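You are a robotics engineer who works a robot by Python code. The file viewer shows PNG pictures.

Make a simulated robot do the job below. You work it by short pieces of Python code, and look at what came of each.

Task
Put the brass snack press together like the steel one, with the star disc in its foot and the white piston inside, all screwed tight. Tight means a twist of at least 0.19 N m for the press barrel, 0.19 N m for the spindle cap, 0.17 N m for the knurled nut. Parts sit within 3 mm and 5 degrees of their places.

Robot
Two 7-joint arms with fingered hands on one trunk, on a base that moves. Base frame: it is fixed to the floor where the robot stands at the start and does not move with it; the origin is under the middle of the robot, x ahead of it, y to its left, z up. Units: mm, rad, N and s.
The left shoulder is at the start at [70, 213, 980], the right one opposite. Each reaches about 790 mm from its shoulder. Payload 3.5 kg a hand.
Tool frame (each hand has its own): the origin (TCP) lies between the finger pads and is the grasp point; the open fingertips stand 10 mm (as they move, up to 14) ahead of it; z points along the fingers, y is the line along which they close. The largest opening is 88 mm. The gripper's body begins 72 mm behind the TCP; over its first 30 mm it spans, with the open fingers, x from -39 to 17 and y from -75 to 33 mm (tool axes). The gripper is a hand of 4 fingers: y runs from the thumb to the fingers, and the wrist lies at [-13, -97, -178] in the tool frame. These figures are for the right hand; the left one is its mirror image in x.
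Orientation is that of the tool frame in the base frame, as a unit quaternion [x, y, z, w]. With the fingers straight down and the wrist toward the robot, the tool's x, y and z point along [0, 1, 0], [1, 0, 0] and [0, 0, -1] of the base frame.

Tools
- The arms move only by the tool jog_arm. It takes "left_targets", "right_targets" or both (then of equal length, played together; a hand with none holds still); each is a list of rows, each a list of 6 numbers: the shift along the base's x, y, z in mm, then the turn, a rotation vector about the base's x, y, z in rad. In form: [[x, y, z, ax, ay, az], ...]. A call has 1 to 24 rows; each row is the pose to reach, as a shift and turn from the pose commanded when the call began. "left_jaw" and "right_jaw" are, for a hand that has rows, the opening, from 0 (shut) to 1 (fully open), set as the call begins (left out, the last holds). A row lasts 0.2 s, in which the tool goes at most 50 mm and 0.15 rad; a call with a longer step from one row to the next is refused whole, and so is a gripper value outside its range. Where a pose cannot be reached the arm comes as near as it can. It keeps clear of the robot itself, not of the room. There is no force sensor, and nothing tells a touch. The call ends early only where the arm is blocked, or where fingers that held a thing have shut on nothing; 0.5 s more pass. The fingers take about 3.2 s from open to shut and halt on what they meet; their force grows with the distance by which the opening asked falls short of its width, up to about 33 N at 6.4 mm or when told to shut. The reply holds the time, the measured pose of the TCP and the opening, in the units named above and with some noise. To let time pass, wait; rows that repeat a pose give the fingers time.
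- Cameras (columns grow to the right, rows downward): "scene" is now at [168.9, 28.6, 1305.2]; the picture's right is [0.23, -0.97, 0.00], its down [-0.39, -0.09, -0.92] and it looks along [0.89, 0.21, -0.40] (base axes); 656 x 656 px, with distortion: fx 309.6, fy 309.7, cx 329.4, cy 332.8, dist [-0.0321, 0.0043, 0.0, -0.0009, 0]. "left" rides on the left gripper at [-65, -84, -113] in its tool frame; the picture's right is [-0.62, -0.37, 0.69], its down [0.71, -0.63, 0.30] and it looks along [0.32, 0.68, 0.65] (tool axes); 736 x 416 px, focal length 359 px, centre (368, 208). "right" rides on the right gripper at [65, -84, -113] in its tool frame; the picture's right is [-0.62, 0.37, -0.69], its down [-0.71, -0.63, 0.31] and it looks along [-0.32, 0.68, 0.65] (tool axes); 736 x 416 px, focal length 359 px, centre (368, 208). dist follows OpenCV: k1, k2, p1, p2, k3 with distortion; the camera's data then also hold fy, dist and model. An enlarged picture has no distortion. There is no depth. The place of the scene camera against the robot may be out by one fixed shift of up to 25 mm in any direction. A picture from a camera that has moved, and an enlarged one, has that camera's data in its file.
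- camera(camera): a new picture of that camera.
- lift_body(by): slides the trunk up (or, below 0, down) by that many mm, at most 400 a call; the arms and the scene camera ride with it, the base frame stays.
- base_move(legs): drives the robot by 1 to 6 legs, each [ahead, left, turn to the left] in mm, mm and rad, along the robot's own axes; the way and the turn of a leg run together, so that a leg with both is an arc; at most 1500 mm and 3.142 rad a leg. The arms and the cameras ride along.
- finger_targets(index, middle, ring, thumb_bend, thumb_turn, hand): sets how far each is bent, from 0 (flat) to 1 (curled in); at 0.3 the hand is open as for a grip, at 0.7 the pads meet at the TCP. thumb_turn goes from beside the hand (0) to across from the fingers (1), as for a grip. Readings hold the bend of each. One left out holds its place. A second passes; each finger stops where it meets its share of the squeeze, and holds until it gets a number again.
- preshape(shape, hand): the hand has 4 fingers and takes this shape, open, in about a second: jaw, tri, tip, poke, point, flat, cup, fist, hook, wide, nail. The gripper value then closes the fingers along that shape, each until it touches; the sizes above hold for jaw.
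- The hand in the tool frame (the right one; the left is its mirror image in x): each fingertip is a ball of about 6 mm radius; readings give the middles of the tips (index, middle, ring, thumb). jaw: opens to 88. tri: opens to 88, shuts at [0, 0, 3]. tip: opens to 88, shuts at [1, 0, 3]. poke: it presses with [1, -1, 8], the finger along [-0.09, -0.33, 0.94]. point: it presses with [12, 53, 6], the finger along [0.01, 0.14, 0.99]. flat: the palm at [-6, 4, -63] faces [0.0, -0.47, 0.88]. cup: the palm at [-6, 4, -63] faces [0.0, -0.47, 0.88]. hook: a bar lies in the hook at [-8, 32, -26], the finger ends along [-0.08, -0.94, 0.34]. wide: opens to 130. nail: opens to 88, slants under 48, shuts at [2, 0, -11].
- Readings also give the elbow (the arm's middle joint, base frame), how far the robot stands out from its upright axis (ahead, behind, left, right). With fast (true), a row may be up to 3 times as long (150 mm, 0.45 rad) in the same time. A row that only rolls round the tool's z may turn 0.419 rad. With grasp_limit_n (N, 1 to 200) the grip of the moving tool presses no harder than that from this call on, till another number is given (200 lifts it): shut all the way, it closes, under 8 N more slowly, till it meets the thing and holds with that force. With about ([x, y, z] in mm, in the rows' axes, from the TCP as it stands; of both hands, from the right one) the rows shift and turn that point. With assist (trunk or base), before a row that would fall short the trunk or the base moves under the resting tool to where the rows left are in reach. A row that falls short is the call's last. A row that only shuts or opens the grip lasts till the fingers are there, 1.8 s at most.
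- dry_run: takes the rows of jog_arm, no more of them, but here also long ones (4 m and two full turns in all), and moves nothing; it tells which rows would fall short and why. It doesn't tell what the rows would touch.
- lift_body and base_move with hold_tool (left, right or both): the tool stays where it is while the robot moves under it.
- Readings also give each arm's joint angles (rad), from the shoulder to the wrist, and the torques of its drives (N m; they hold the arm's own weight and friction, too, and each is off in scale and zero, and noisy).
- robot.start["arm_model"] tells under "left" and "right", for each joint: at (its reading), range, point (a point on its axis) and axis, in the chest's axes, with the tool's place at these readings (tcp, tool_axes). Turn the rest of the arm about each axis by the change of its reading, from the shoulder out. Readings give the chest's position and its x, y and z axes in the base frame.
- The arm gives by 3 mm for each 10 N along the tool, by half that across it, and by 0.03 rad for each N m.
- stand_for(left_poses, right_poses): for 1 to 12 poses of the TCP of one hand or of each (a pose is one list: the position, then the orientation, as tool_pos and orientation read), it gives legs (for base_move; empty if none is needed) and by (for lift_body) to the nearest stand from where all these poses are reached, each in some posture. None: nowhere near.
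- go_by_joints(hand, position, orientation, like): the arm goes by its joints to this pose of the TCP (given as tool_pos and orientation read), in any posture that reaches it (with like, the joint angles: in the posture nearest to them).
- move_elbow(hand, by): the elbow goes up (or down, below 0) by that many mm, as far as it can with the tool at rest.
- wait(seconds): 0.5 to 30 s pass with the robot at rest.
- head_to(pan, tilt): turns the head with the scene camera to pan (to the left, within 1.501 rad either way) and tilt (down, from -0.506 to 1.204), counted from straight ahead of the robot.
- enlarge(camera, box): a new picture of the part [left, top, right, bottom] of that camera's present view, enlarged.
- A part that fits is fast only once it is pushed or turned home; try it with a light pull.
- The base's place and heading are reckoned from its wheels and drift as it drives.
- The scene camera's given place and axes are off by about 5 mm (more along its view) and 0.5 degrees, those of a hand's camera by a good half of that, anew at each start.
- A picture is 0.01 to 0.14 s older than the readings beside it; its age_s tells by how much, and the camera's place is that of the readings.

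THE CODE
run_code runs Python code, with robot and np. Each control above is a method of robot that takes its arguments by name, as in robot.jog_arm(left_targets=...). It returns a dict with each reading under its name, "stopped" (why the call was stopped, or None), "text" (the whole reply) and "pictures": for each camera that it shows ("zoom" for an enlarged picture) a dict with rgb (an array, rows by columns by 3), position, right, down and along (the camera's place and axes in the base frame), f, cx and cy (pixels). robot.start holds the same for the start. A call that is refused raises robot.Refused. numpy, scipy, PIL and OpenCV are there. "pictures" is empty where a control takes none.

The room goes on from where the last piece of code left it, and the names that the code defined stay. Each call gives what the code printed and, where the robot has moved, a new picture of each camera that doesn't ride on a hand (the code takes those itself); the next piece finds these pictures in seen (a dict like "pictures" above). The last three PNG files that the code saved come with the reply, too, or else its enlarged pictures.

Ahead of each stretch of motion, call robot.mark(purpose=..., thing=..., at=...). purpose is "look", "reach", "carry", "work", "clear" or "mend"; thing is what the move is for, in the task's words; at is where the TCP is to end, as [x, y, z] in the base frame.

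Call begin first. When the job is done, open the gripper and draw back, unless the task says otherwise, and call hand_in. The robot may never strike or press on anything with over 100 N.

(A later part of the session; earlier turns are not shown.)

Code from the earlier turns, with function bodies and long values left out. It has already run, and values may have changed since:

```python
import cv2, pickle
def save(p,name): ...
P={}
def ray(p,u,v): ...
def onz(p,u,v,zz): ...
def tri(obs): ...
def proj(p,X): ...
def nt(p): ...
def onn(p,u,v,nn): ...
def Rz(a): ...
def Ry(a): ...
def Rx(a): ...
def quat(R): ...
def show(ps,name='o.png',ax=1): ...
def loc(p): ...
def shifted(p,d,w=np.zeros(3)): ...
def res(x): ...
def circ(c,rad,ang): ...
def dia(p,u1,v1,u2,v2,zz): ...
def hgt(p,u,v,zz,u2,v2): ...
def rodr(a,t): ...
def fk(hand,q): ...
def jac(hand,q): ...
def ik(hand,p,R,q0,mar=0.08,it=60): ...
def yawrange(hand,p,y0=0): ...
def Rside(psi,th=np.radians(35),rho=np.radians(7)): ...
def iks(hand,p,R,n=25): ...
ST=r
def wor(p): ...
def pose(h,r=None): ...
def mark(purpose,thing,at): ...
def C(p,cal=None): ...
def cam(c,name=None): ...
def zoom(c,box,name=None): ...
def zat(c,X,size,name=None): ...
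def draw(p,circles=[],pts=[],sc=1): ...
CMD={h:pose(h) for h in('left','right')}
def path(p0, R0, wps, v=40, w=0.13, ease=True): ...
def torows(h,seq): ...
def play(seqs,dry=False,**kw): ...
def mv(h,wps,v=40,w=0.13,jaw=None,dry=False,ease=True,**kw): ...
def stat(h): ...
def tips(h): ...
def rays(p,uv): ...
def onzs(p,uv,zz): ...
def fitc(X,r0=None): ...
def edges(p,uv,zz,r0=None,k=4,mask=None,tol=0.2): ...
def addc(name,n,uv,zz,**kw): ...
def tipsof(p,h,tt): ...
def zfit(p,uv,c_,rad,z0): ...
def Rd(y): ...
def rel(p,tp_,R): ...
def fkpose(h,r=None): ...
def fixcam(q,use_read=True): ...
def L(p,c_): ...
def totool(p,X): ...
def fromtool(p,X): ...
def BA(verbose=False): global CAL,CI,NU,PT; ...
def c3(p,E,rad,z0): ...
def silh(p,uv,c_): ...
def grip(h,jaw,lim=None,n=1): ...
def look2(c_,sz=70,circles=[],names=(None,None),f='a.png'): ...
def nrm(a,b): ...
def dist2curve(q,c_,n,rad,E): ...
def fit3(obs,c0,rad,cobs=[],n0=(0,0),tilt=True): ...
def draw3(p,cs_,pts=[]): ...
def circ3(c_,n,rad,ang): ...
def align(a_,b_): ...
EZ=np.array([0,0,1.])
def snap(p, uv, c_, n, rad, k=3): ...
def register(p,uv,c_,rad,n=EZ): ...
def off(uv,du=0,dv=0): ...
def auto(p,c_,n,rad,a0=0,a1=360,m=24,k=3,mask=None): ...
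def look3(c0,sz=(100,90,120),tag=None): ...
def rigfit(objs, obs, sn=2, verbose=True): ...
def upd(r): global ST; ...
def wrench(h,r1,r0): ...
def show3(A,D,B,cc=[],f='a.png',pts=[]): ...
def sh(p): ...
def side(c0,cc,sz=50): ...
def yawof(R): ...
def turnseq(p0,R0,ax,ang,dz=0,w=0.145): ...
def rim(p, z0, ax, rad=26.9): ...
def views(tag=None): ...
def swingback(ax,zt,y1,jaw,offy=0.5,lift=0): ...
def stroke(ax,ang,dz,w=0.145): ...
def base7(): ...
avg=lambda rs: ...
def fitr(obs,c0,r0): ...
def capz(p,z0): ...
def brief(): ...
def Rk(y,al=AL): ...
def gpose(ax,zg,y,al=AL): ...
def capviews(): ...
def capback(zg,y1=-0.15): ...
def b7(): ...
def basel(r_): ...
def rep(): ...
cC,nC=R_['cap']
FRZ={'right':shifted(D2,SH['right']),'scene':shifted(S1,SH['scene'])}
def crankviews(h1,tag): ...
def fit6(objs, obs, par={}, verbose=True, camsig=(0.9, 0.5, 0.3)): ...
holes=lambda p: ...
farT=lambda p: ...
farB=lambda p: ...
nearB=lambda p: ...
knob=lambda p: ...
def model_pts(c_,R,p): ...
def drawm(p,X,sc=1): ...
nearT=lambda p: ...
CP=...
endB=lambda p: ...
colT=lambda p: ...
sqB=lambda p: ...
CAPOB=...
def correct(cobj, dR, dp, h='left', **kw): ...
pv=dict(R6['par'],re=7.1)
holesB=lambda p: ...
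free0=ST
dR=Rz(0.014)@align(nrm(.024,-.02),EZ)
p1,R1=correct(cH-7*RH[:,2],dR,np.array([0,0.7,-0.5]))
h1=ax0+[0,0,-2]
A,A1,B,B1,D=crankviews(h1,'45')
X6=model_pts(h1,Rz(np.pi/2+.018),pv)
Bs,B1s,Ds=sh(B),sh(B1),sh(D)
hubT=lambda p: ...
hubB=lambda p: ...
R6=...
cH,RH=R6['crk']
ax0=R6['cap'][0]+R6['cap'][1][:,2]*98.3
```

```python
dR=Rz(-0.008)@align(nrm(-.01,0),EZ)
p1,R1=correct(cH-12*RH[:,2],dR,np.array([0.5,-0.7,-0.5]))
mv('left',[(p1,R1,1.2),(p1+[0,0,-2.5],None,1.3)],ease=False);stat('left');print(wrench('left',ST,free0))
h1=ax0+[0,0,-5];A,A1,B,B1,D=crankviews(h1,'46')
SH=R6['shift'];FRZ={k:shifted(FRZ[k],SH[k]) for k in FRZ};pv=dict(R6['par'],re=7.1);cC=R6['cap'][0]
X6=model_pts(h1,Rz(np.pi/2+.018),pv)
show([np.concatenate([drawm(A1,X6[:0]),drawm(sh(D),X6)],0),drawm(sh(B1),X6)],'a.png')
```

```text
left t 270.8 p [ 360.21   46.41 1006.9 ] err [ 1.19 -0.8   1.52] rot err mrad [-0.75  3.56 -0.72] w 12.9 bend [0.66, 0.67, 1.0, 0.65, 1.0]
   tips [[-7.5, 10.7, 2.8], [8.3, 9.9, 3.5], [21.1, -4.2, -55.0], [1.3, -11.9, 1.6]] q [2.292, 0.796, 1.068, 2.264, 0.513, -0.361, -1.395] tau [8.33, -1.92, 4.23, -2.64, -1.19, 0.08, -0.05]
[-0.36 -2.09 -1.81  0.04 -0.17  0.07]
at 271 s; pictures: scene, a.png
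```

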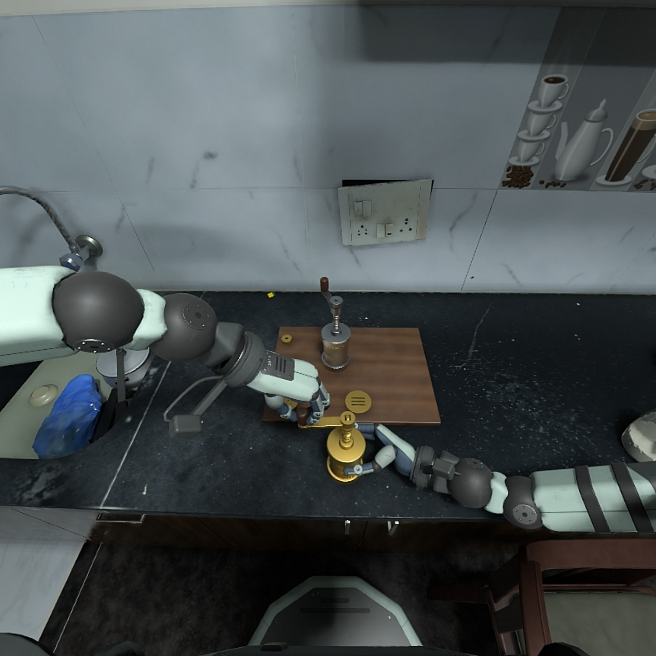

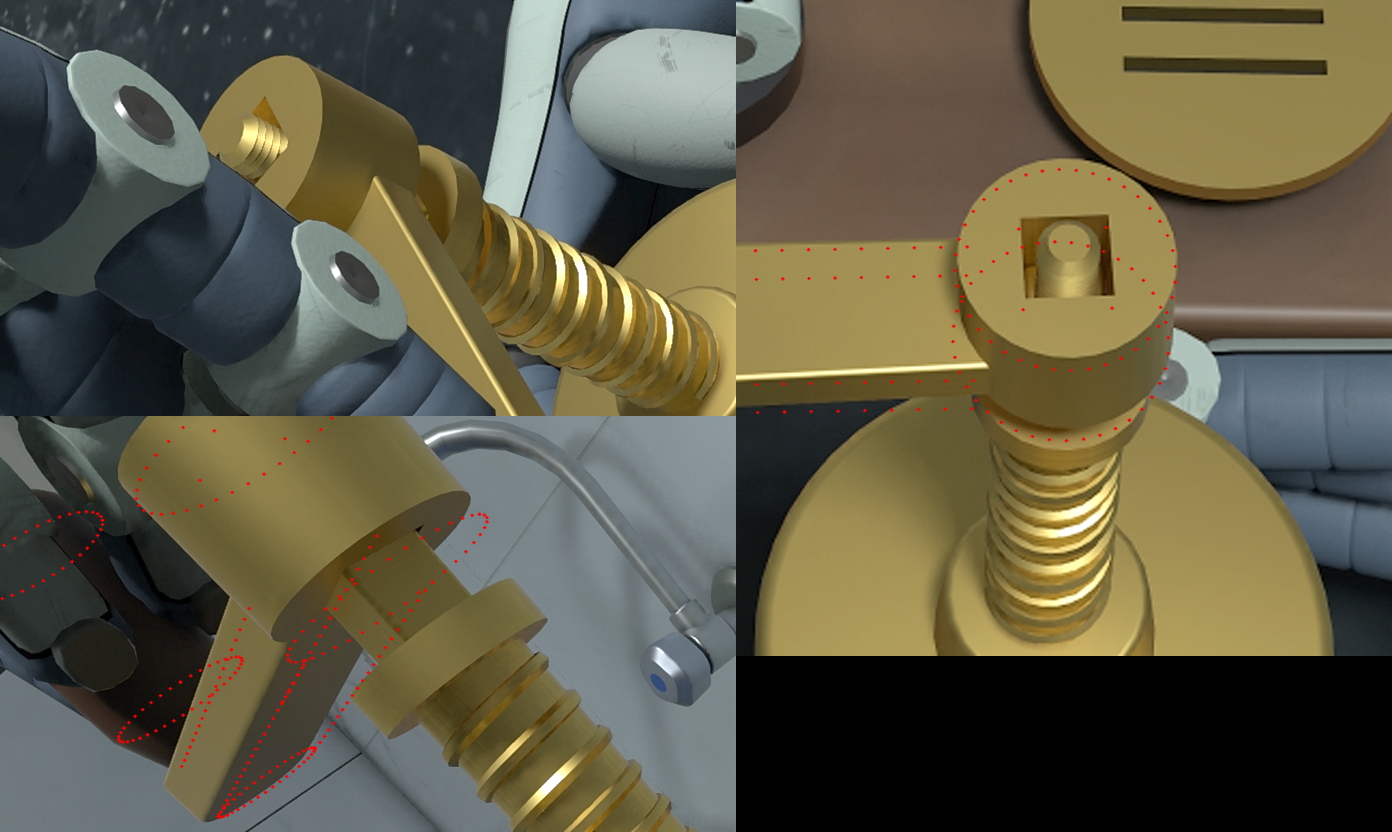

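```python
p1,R1=correct(ax0+[0,0,-12],align(nrm(0,.02),EZ),np.array([0,0.1,-7.3]))
mv('left',[(p1,R1,1.6)],ease=False);stat('left');print(wrench('left',ST,free0))
h1=cC+[0.1,0,pv['zc']-pv['zb']];A,A1,B,B1,D=crankviews(h1,'47')
X6=model_pts(h1,Rz(np.pi/2+.018),pv)
show([np.concatenate([drawm(A1,X6[:0]),drawm(sh(D),X6)],0),drawm(sh(B1),X6)],'a.png')
```

```text
left t 271.9 p [ 359.78   45.15 1000.5 ] err [ 0.75 -1.85  1.1 ] rot err mrad [ 0.17  4.38 -1.1 ] w 12.9 bend [0.66, 0.67, 1.0, 0.65, 1.0]
   tips [[-7.5, 10.7, 2.8], [8.3, 9.9, 3.5], [21.1, -4.2, -55.0], [1.3, -11.9, 1.6]] q [2.286, 0.775, 1.061, 2.26, 0.52, -0.351, -1.395] tau [8.46, -1.69, 4.29, -2.34, -1.18, 0.09, 0.0]
[-1.25 -1.65 -1.48  0.   -0.29  0.2 ]
at 272 s; pictures: scene, a.png
```

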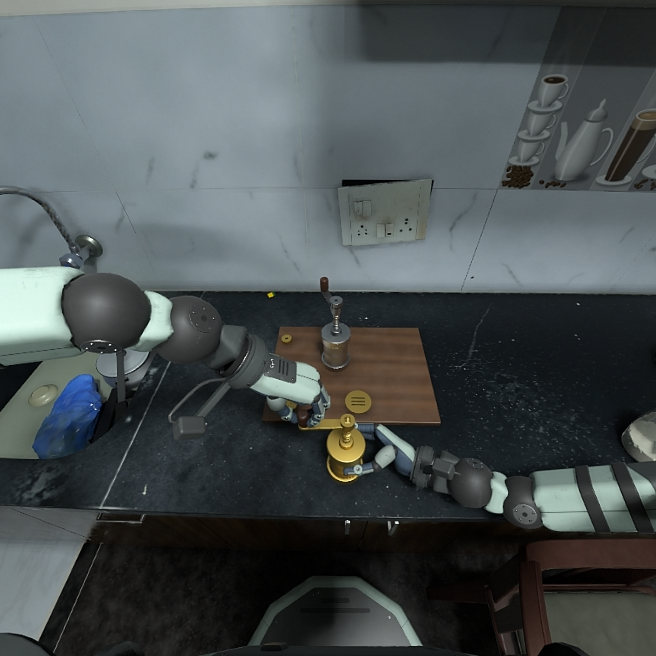

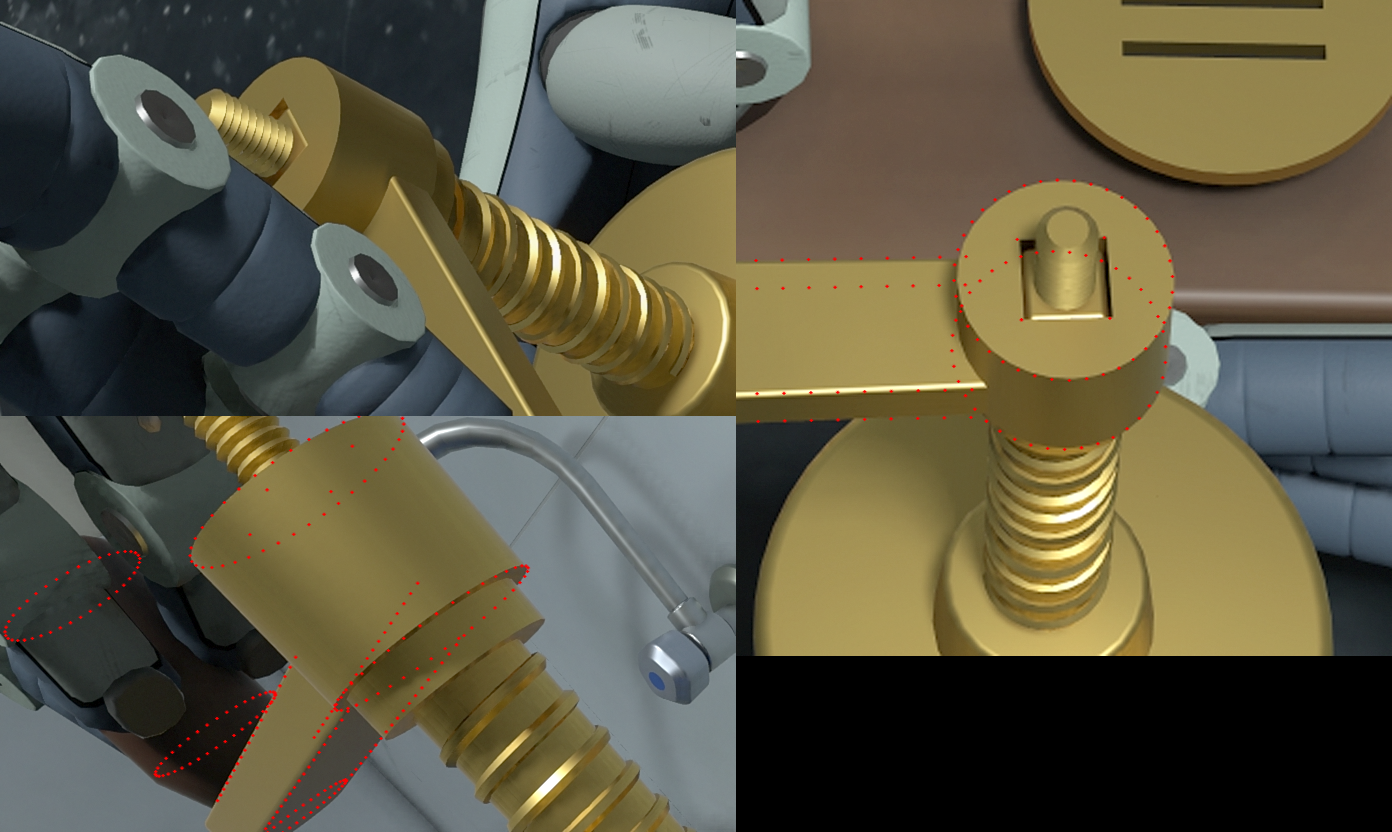

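```python
brief()
print(CMD['left'], CMD['right'])
print(cC, ax0, PT['nut'])
```

```text
t 271.9 yaw -1.52 err [ 0.75 -1.85  1.1 ] [ 0.17  4.38 -1.1 ] w 12.9 tips [[-7.5, 10.7, 2.8], [8.3, 9.9, 3.5], [1.3, -11.9, 1.6]] tauL [-2.34, -1.18, 0.09, 0.0] tauR [3.98, -1.35, -0.36, 0.23]
(array([359.03,  47.  , 999.4 ]), array([[ 1.  ,  0.05,  0.02],
       [ 0.05, -1.  , -0.05],
       [ 0.02,  0.05, -1.  ]])) (array([362.6 , -15.73, 875.5 ]), array([[ 0.04,  0.97, -0.23],
       [ 0.13,  0.23,  0.96],
       [ 0.99, -0.07, -0.12]]))
[361.36 -19.09 904.09] [ 361.52  -19.13 1002.39] [659.71 114.84 845.39]
at 272 s; pictures: none, as the robot has not moved
```

```python
p0,R0=CMD['left']
p1=p0+[0,0,38];p2=np.array([420,85,1045.])
mark('clear','crank',p2)
seq=[(p0,R0),(p0+[0,0,1.5],R0)]+path(p0+[0,0,1.5],R0,[(p1,Rd(-1.5),14),(p2,Rd(-1.25),30)],v=30,w=0.12)
play({'left':seq},left_jaw=38/88);brief()
hub=np.array([361.2,-19,985.])
B=zat('scene',hub+[0,30,0],120,'sRel');B1=zat('scene',hub,45,'sRelb');D=zoom('right',[40,0,260,124],'rRel')
N=zat('scene',PT['nut'],90,'sNut')
show([B['rgb'],B1['rgb']],'a.png');show([D['rgb']],'b.png');show([N['rgb']],'c.png')
```

```text
t 275.4 yaw -1.25 err [-0.34 -0.01  0.7 ] [ 0.24  1.99 -2.52] w 38.9 tips [[-7.3, 25.1, 3.0], [6.4, 24.5, 2.7], [-0.4, -25.3, 2.4]] tauL [-2.79, -0.95, 0.1, -0.06] tauR [4.04, -1.34, -0.61, 0.26]
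at 275 s; pictures: scene, a.png, b.png, c.png
```

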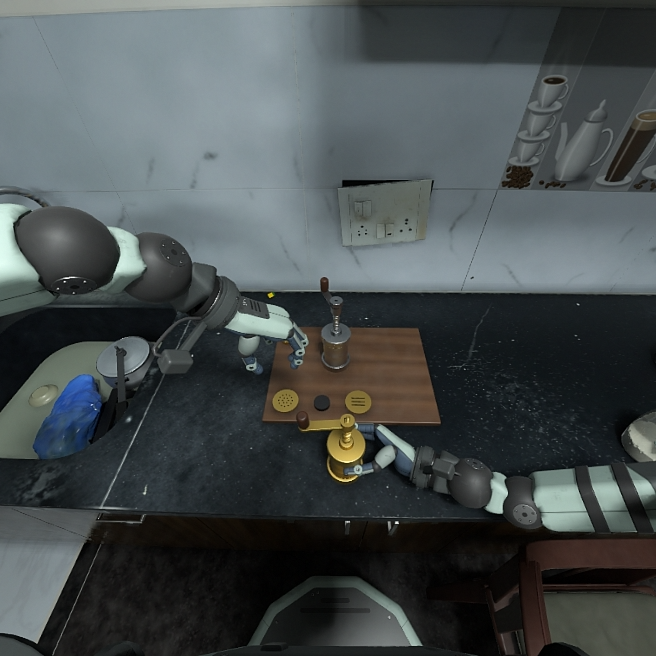

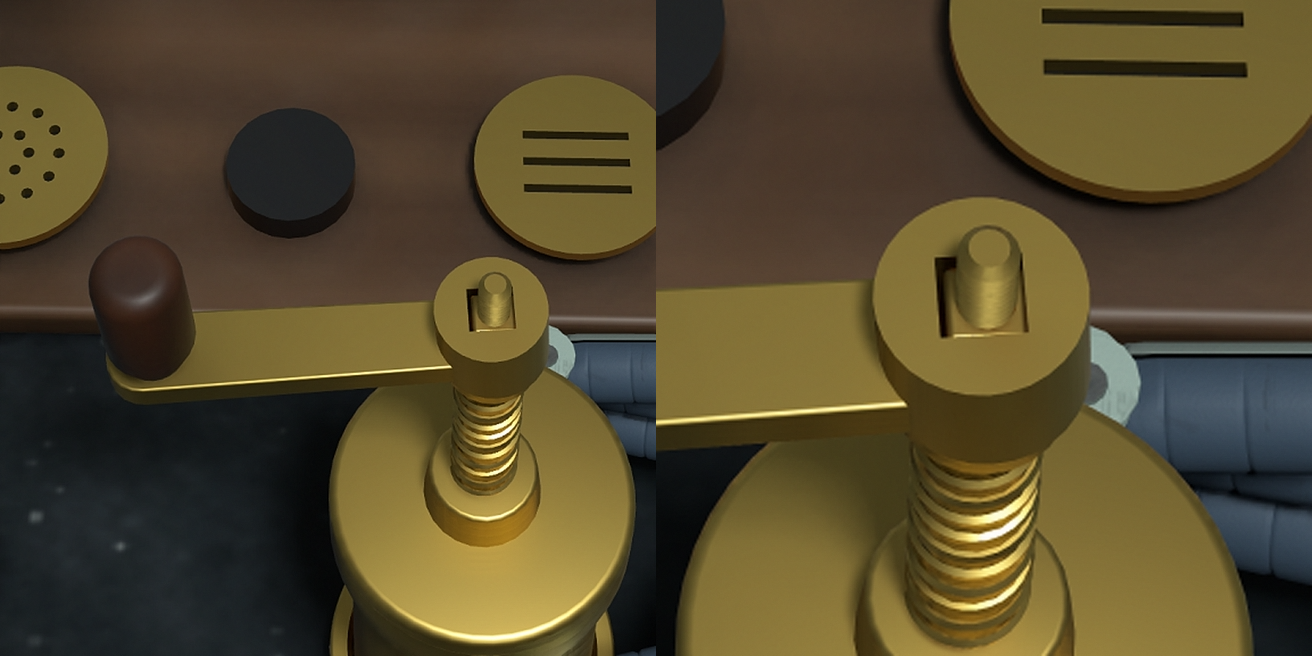

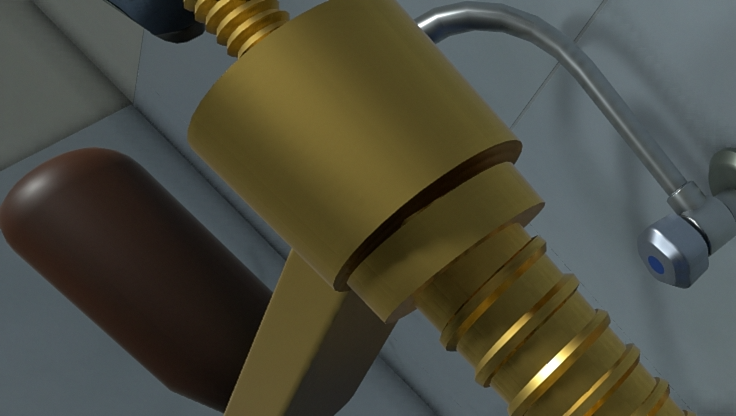

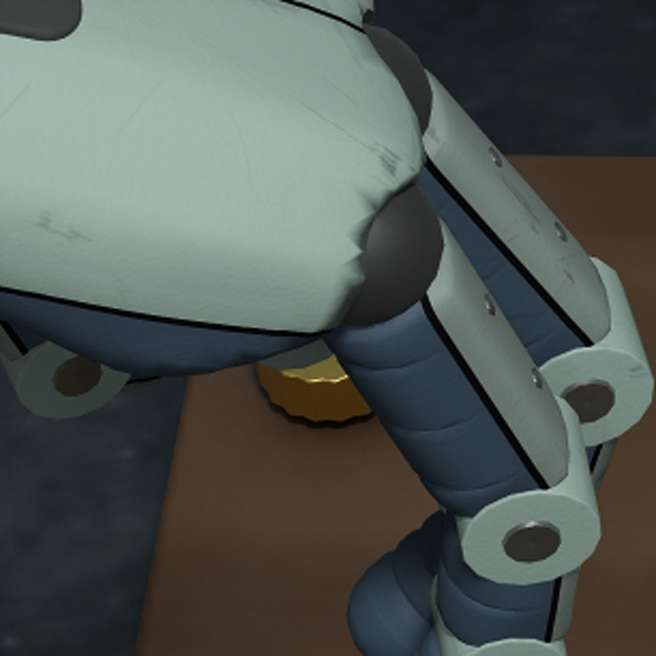

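```python
n0=PT['nut'].copy()
pa=np.r_[n0[:2],868.]
wps=[(np.array([540,112,1010.]),Rd(-1.05),45),(np.array([635,115,925.]),Rd(-0.9),40),(np.r_[n0[:2]-[3,0],888.],Rd(-0.9),28),(pa,Rd(-0.9),14)]
mv('left',wps,dry=True)
mark('reach','knurled nut',np.r_[n0[:2],844.5])
mv('left',wps);brief()
A=zat('left',n0,70,'lNut');B=zat('scene',n0,70,'sNut')
cc=[(n0,EZ,12.7),(n0,EZ,3),(n0-[0,0,10.4],EZ,12.7)]
show([draw3(sh(A),cc,[])],'a.png');show([draw3(C(B),cc,[])],'b.png')
```

```text
every row is in reach
left fingertips at the last pose, as now bent (base frame): [[1030.0, 798.0, 865.0], [1035.0, 811.0, 865.0], [1010.0, 834.0, 915.0], [985.0, 821.0, 866.0]]
t 278.0 yaw -0.9 err [ 1.77 -1.26 -0.5 ] [-0.23  3.99 -1.78] w 38.9 tips [[-7.3, 25.1, 3.0], [6.4, 24.5, 2.7], [-0.4, -25.3, 2.4]] tauL [-3.22, -0.87, 0.03, -0.01] tauR [3.91, -1.33, -0.43, 0.28]
at 278 s; pictures: scene, a.png, b.png
```

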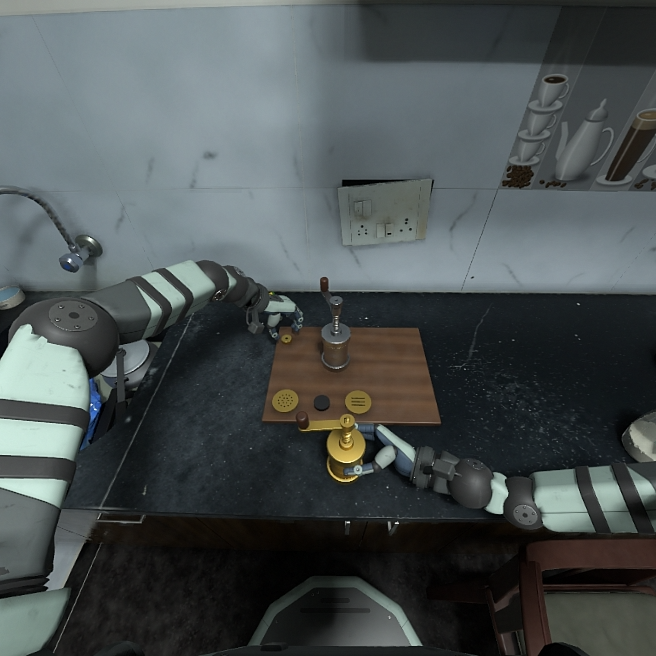

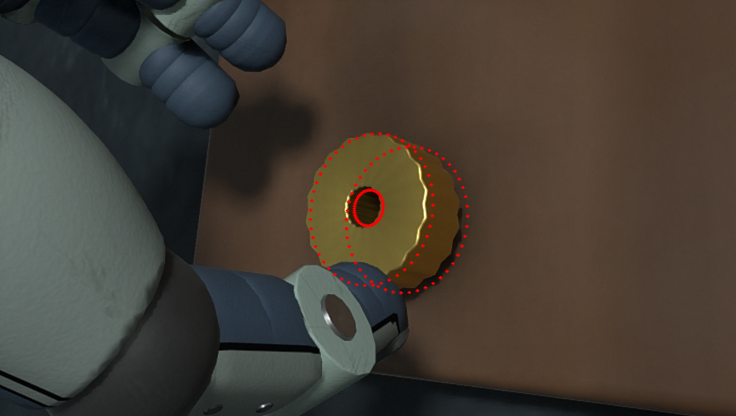

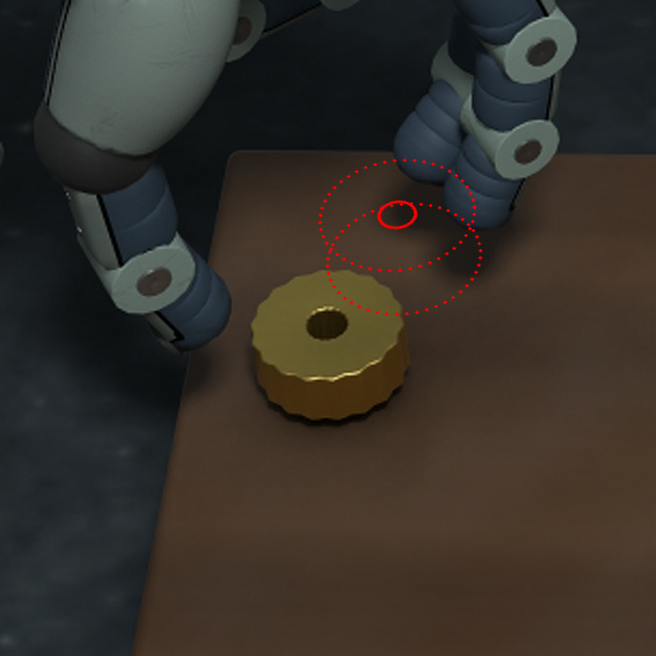

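```python
print(tri([(C(A),365,206),(C(B),327,323)]))
print(pose('left')[0], CMD['left'][0])
```

```text
(array([660.24, 114.65, 845.34]), [0.1, 0.1])
[661.48 113.58 867.5 ] [659.71 114.84 868.  ]
at 278 s; pictures: none, as the robot has not moved
```

```python
n0=np.array([660.24,114.65,845.34])
pg=np.r_[n0[:2],844.6]-Rd(-0.9)@np.array([0,0.7,0])+[-0.6,0.4,0]
mv('left',[(pg,Rd(-0.9))],v=10);brief()
print(tips('left'), 'nut in tool', (n0-pose('left')[0])@pose('left')[1])
A=zat('left',n0,70,'lNut2');B=zat('scene',n0,70,'sNut2')
show([A['rgb']],'a.png');show([B['rgb']],'b.png')
```

```text
t 279.1 yaw -0.9 err [ 1.37  0.32 -0.3 ] [-0.23  3.99 -1.78] w 38.9 tips [[-7.3, 25.1, 3.0], [6.4, 24.5, 2.7], [-0.4, -25.3, 2.4]] tauL [-3.22, -0.95, 0.01, -0.04] tauR [4.03, -1.37, -0.4, 0.29]
[[670.4   91.7  841.27]
 [680.78 100.66 841.52]
 [673.84 134.04 890.74]
 [644.56 135.51 841.96]] nut in tool [-1.05  0.78 -1.04]
at 279 s; pictures: scene, a.png, b.png
```

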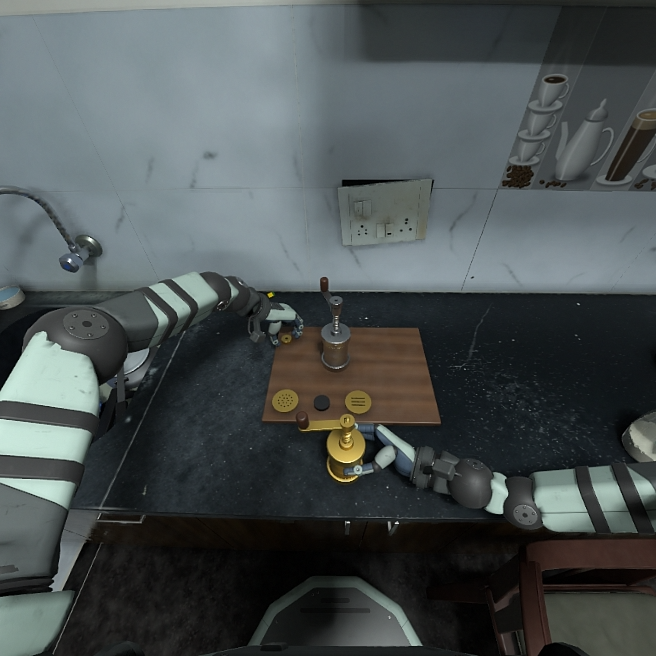

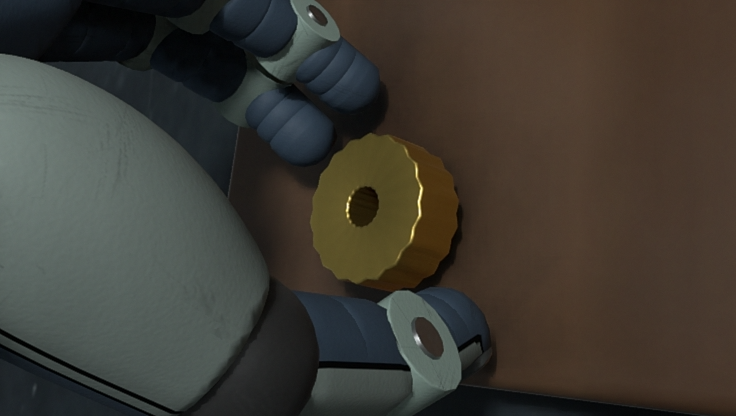

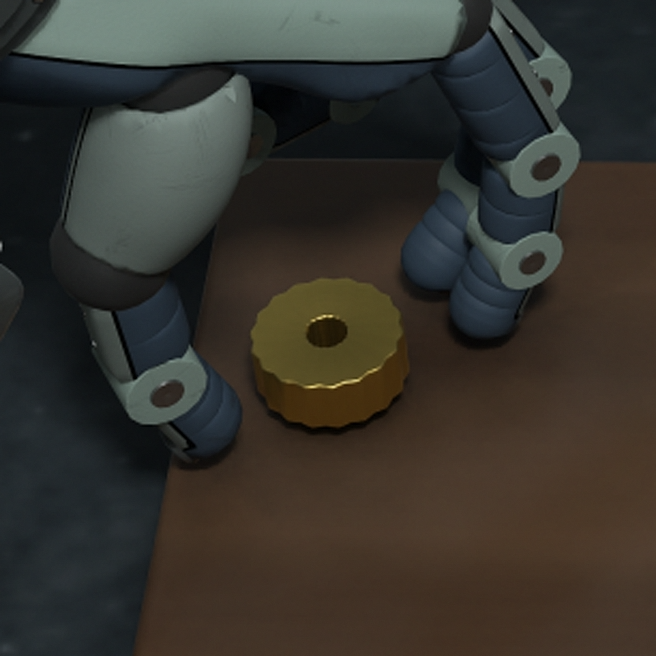

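```python
grip('left',16/88,12);brief()
A=zat('left',n0,55,'lNut3');B=zat('scene',n0,70,'sNut3')
cc=[(n0,EZ,12.7),(n0,EZ,3.3),(n0-[0,0,10.4],EZ,12.7)]
show([draw3(A,cc)],'a.png');show([draw3(B,cc)],'b.png')
```

```text
t 280.8 yaw -0.9 err [1.54 0.21 0.3 ] [-2.22  3.88 -1.78] w 20.1 tips [[-7.4, 16.0, 3.0], [7.3, 16.8, 2.9], [-0.2, -13.4, 1.1]] tauL [-2.87, -0.67, -0.08, -0.03] tauR [4.0, -1.37, -0.43, 0.28]
at 281 s; pictures: scene, a.png, b.png
```

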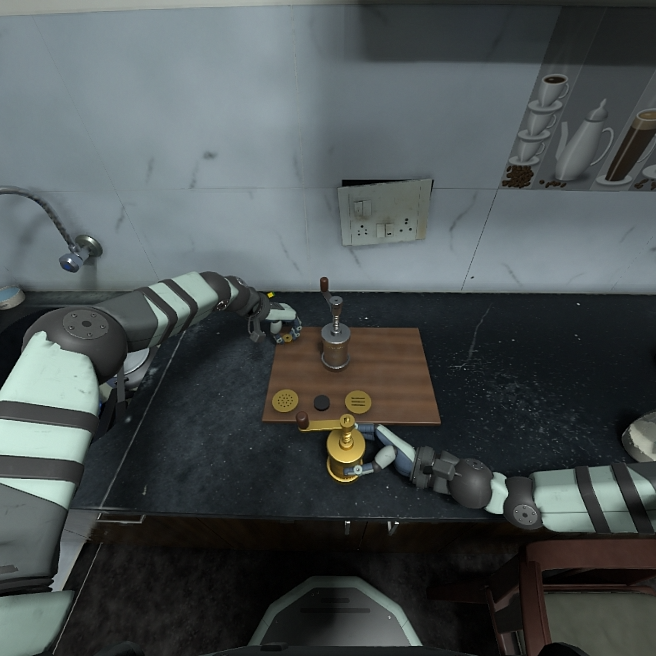

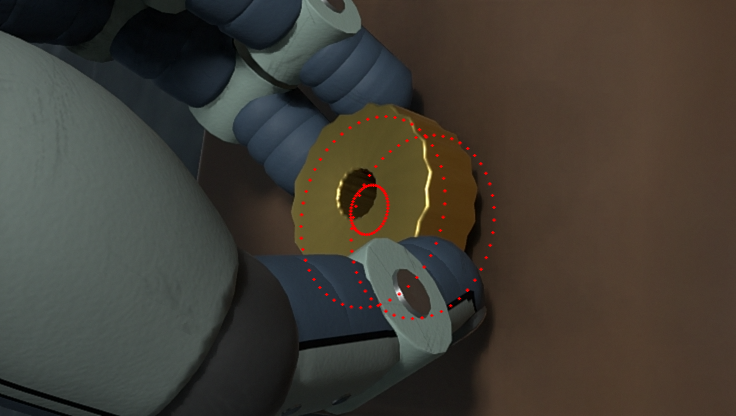

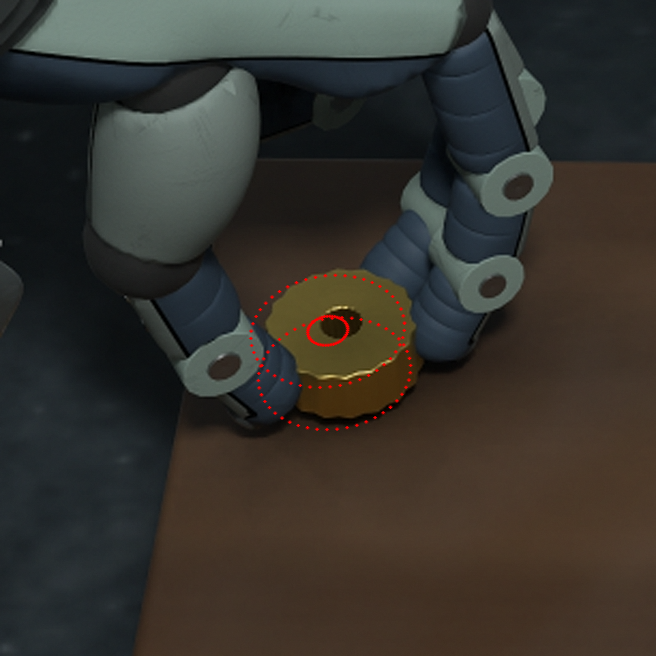

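```python
p0,R0=CMD['left'];yN=-1.15
pt=np.r_[ax0[:2],1025.]-Rd(yN)@np.array([0,2.5,0])
wps=[(p0+[0,0,12],None,10),(p0+[-4,0,45],None,25),(np.array([600,112,985.]),Rd(-0.98),45),(np.array([515,75,1045.]),Rd(-1.06),45),(np.array([395,-2,1050.]),Rd(yN),42),(pt+[4,2,14],Rd(yN),22),(pt,Rd(yN),10)]
mv('left',wps,dry=True)
mark('carry','knurled nut',np.r_[pt[:2],1011])
mv('left',wps);brief()
c0=pose('left')[0]
A=zat('left',c0+[0,0,-10],55,'lN4');B=zat('scene',c0+[0,0,-10],60,'sN4');D=zoom('right',[40,0,260,124],'rN4')
show([A['rgb']],'a.png');show([B['rgb']],'b.png');show([D['rgb']],'c.png')
```

```text
every row is in reach
left fingertips at the last pose, as now bent (base frame): [[834.0, 527.0, 1022.0], [842.0, 539.0, 1022.0], [832.0, 563.0, 1077.0], [813.0, 550.0, 1023.0]]
t 284.3 yaw -1.15 err [ 0.98 -1.19 -0.2 ] [ 0.14  1.99 -5.  ] w 19.8 tips [[-7.1, 14.8, 3.3], [7.5, 16.2, 2.6], [-0.2, -13.4, 1.1]] tauL [-4.01, -0.78, 0.22, -0.04] tauR [3.93, -1.26, -0.55, 0.32]
at 284 s; pictures: scene, a.png, b.png, c.png
```

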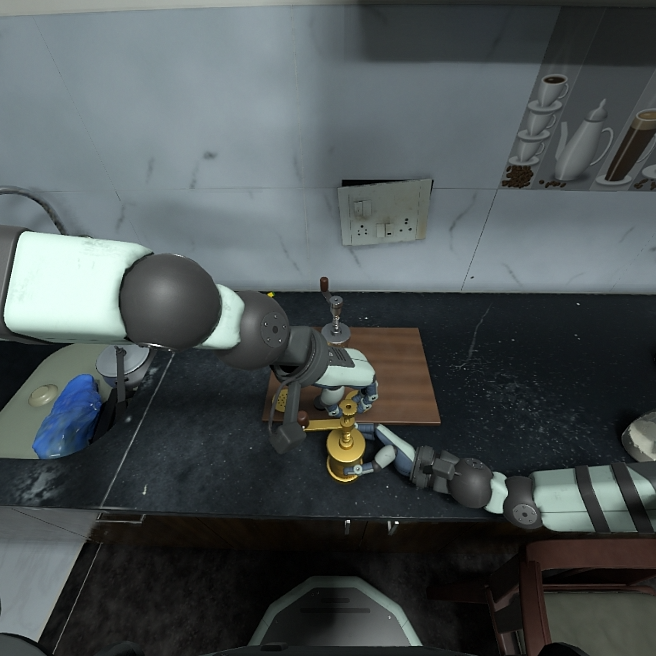

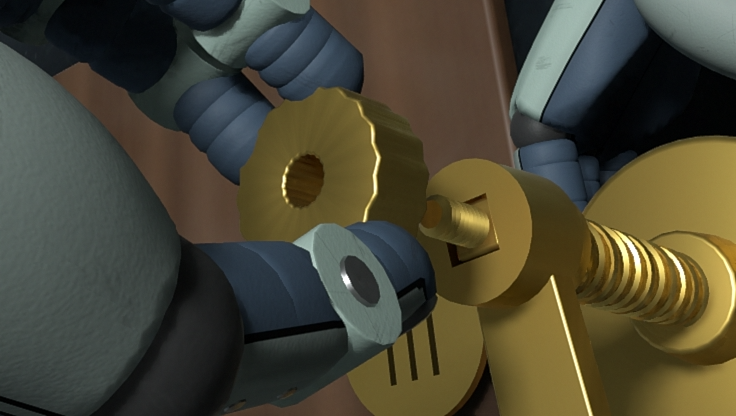

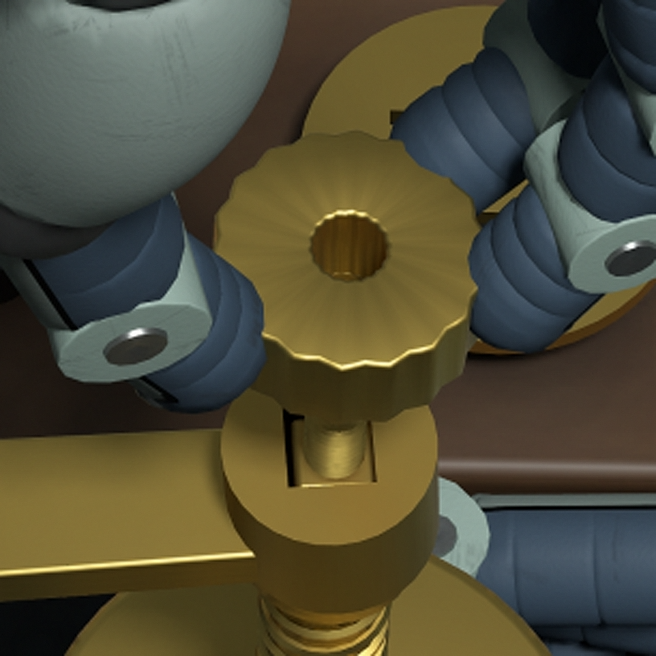

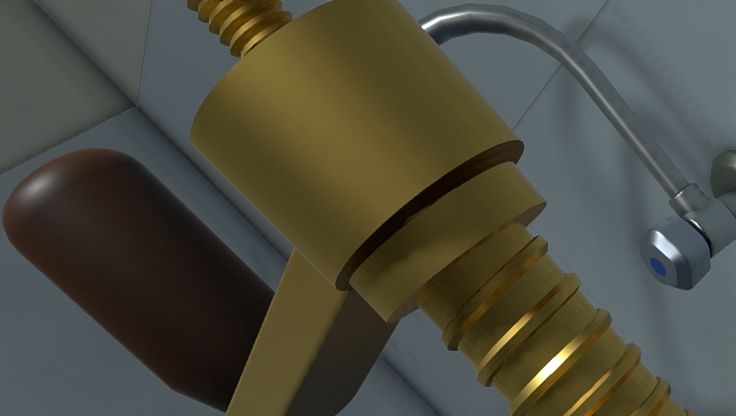

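```python
A2=zat('left',c0+[0,0,-8],36,'lN5');B2=zat('scene',c0+[0,-2,-6],45,'sN5')
print('stud',tri([(C(A),432,213),(C(sh(P['sRelb'])),333,245)]))
print('nut',tri([(C(A),303,180),(C(sh(B)),349,245)]))
nt=tri([(C(A),303,180),(C(sh(B)),349,245)])[0]
cc=[(nt,EZ,12.0),(nt,EZ,3.5),(nt-[0,0,10],EZ,12.0),(ax0,EZ,2.2)]
def up2(im):return cv2.resize(im,None,fx=2,fy=2,interpolation=cv2.INTER_CUBIC)
show([up2(draw3(A2,cc))],'a.png');show([draw3(sh(B2),cc),draw3(sh(P['sRelb']),cc[3:])],'b.png')
print(pose('left')[0],A['tool'][0],A2['tool'][0])
```

```text
stud (array([ 361.04,  -19.57, 1001.59]), [0.6, 0.6])
nut (array([ 363.32,  -19.82, 1025.96]), [0.6, 0.6])
[ 361.48  -18.04 1024.8 ] [ 361.23  -17.51 1024.95] [ 361.23  -17.51 1024.95]
at 284 s; pictures: a.png, b.png
```

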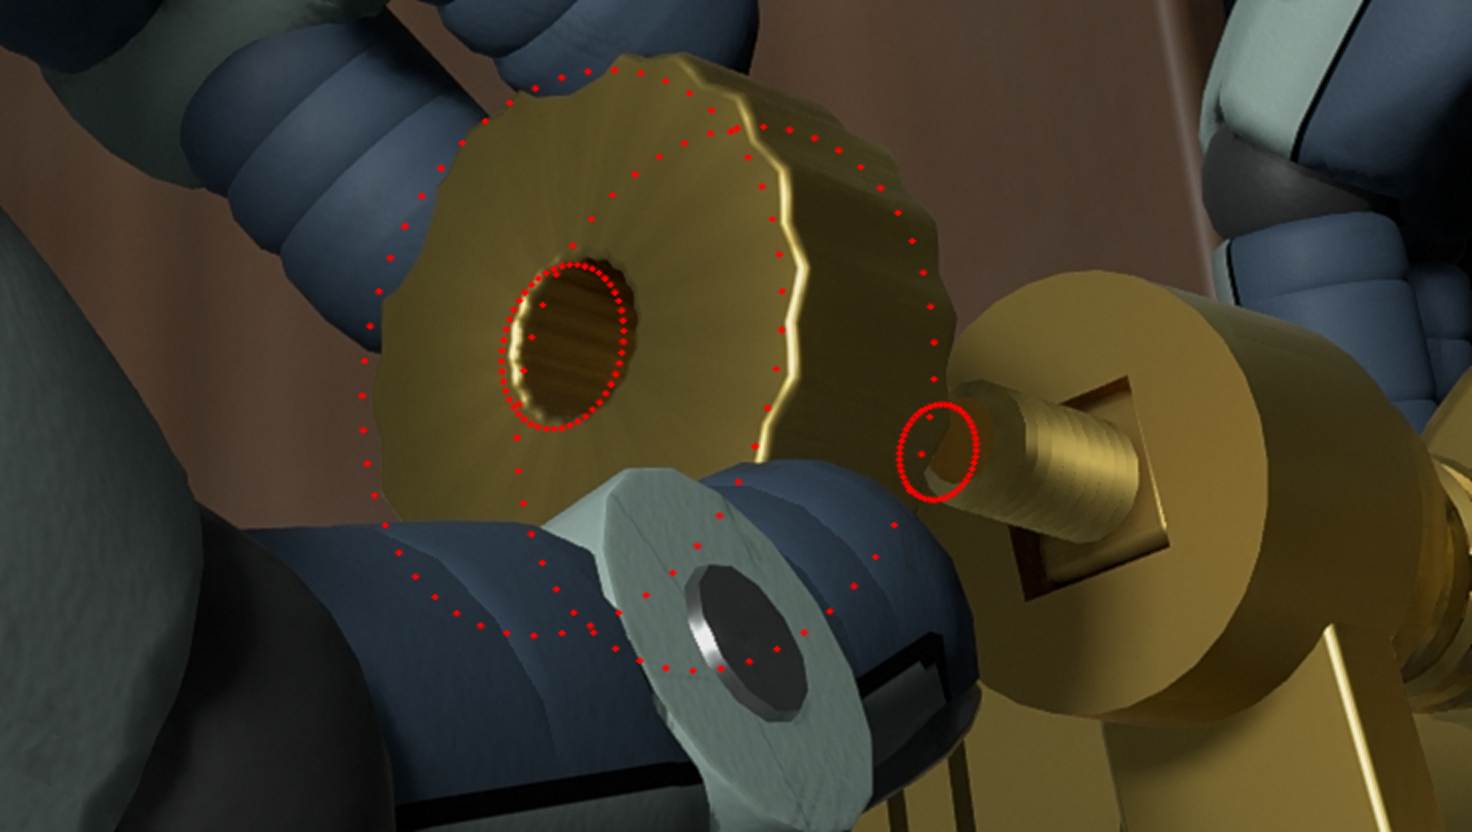

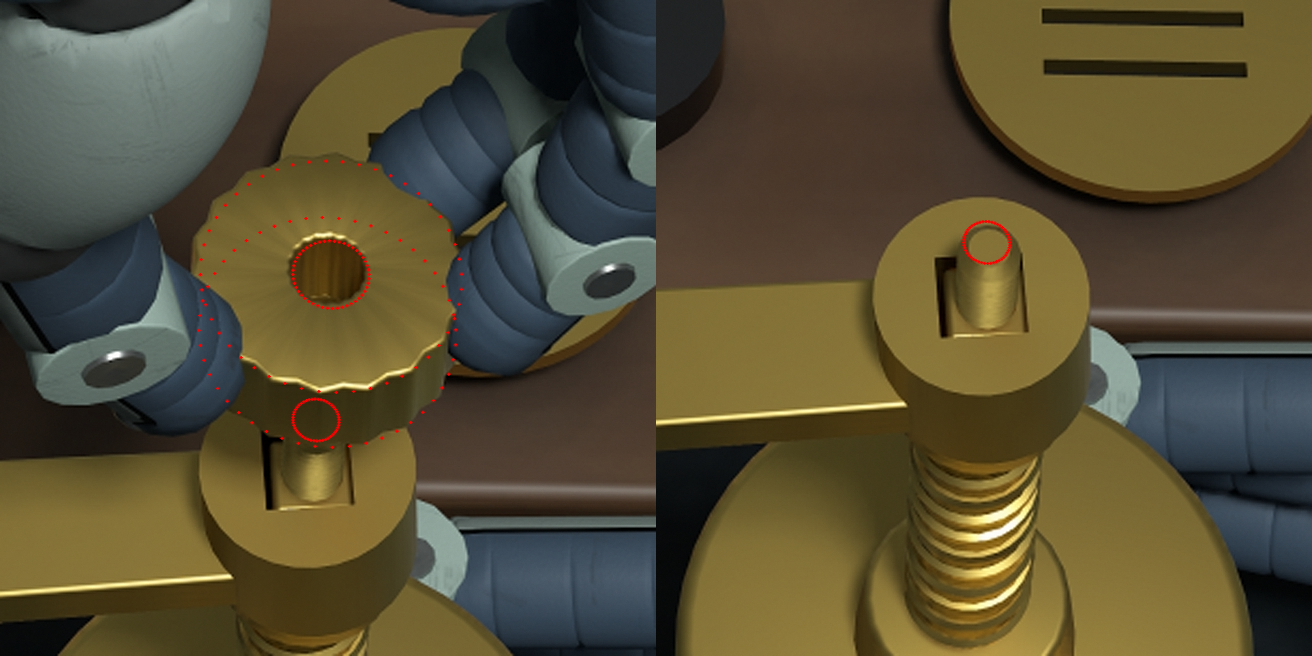

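```python
nutT=totool(A,nt)
p0,R0=CMD['left']
mv('left',[(p0+[-2.3,0.25,-8.5],R0)],v=4.5);brief()
rfree=ST.copy()
c0=pose('left')[0]
A=zat('left',c0+[0,0,-12],40,'lN6');B=zat('scene',c0+[0,-2,-6],45,'sN6');D=zoom('right',[40,0,260,124],'rN6')
hubT=np.array([361.3,-18.3,992.5])
nt=np.r_[ax0[:2],1017.8]
cc=[(nt,EZ,12.0),(nt,EZ,3.5),(nt-[0,0,10],EZ,12.0),(hubT,EZ,10.5)]
show([up2(draw3(A,cc))],'a.png');show([draw3(sh(B),cc),draw3(sh(P['sRelb']),cc[3:])],'b.png')
```

```text
t 285.2 yaw -1.15 err [-0.25 -1.24  0.5 ] [ 0.14  1.99 -5.  ] w 19.8 tips [[-7.1, 14.8, 3.3], [7.5, 16.2, 2.6], [-0.2, -13.4, 1.1]] tauL [-3.53, -0.77, 0.2, -0.03] tauR [4.03, -1.38, -0.49, 0.27]
at 285 s; pictures: scene, a.png, b.png
```

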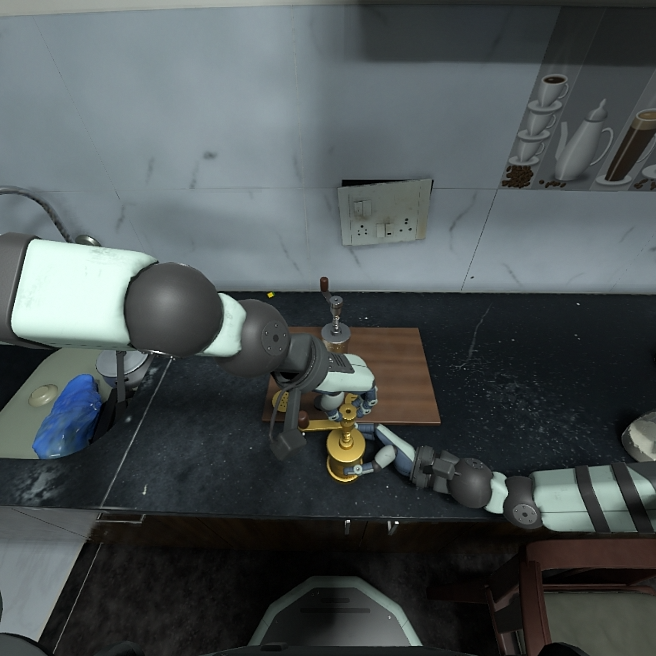

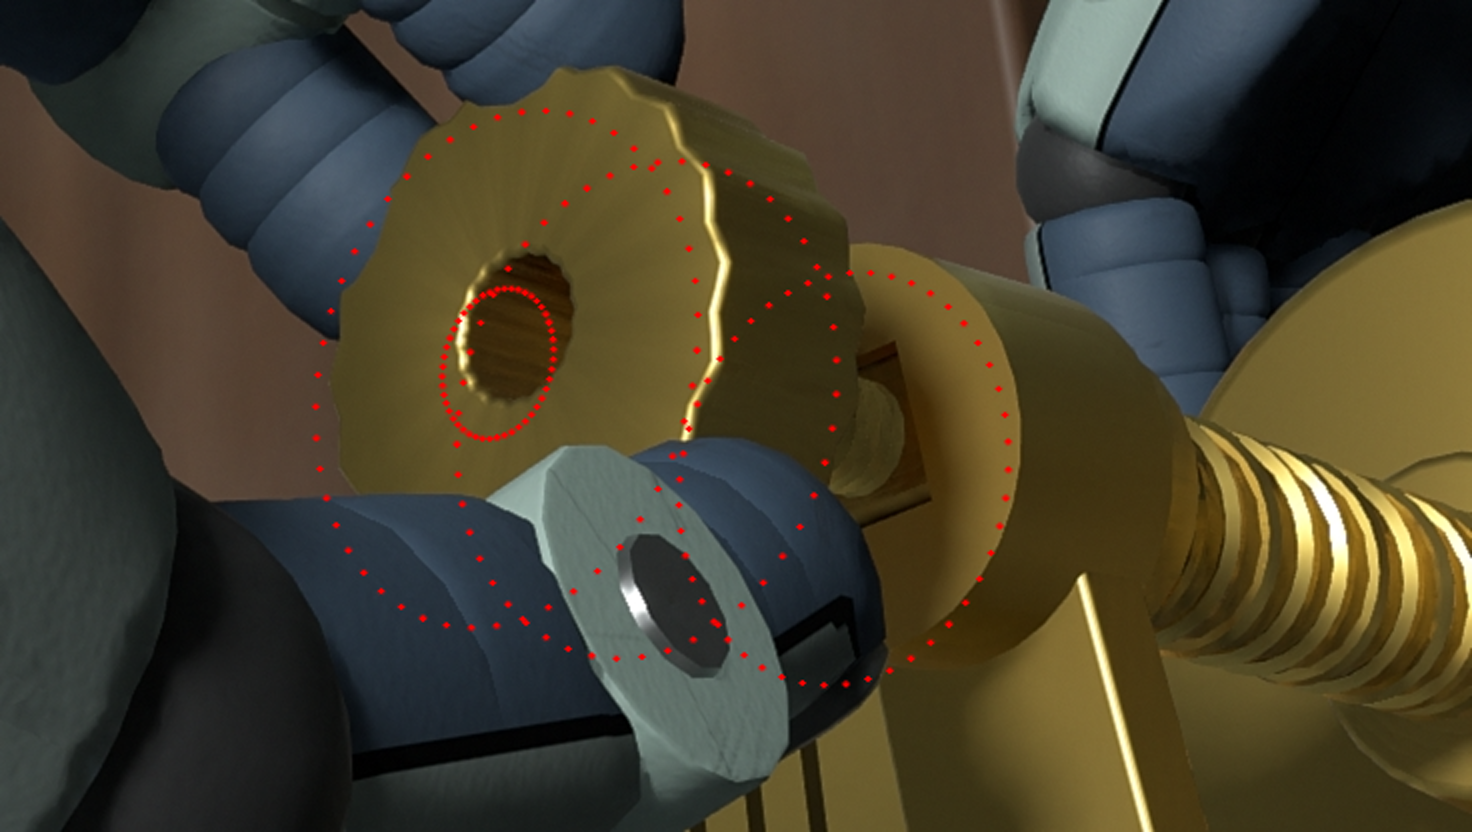

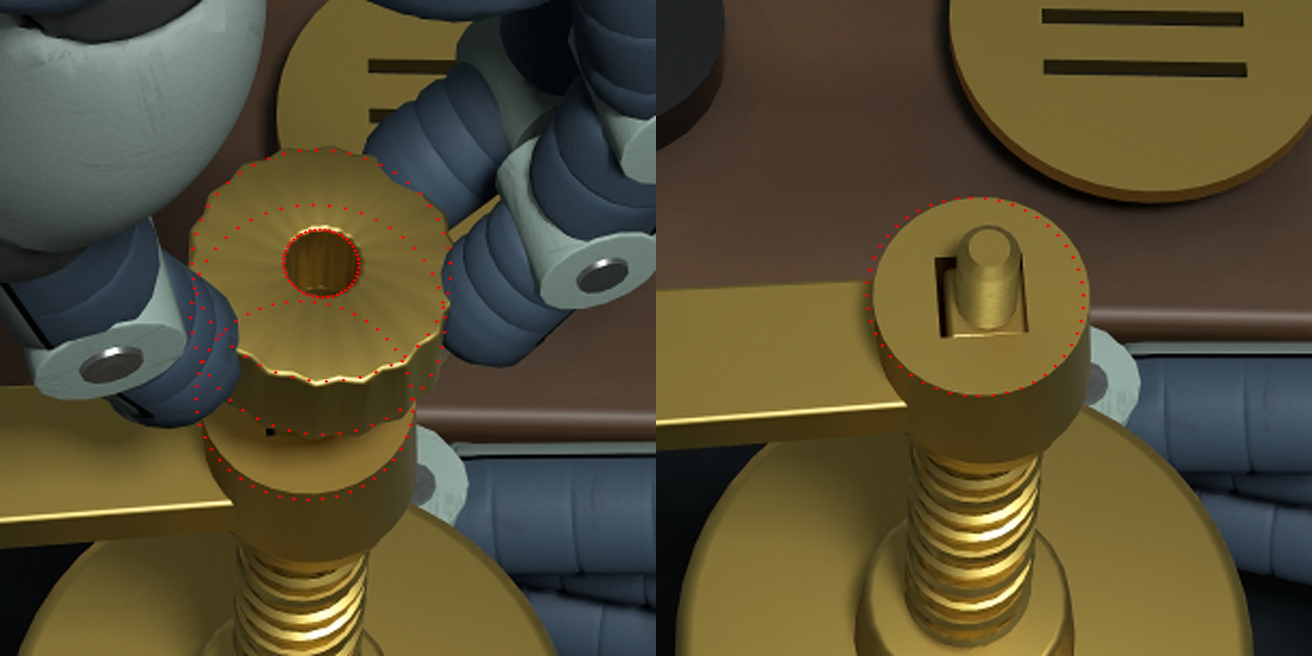

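```python
p0,R0=CMD['left']
mv('left',[(p0+[0,0,-6.5],R0)],v=2.5);brief();print(wrench('left',ST,rfree))
def nutview(tag,zt):
    c0=pose('left')[0]
    A=zat('left',c0+[0,0,-8],40,'l'+tag);B=zat('scene',np.r_[ax0[:2],1004],45,'s'+tag);D=zoom('right',[40,0,260,124],'r'+tag)
    nt=np.r_[ax0[:2],zt]
    cc=[(nt,EZ,12.0),(nt,EZ,3.5),(nt-[0,0,10],EZ,12.0),(hubT,EZ,10.5)]
    show([np.concatenate([draw3(A,cc),draw3(sh(D),cc)],0),draw3(sh(B),cc)],'a.png')
    return A,B,D
hubT=np.array([361.4,-18.7,992.5])
nutview('N7',1011.3);
```

```text
t 286.3 yaw -1.15 err [ 0.79 -0.71  0.3 ] [ 0.14  1.99 -5.  ] w 19.8 tips [[-7.1, 14.8, 3.3], [7.5, 16.2, 2.6], [-0.2, -13.4, 1.1]] tauL [-2.95, -0.81, 0.29, -0.02] tauR [4.08, -1.42, -0.39, 0.26]
[-0.66  0.02 -0.92 -0.13 -0.17  0.08]
at 286 s; pictures: scene, a.png
```

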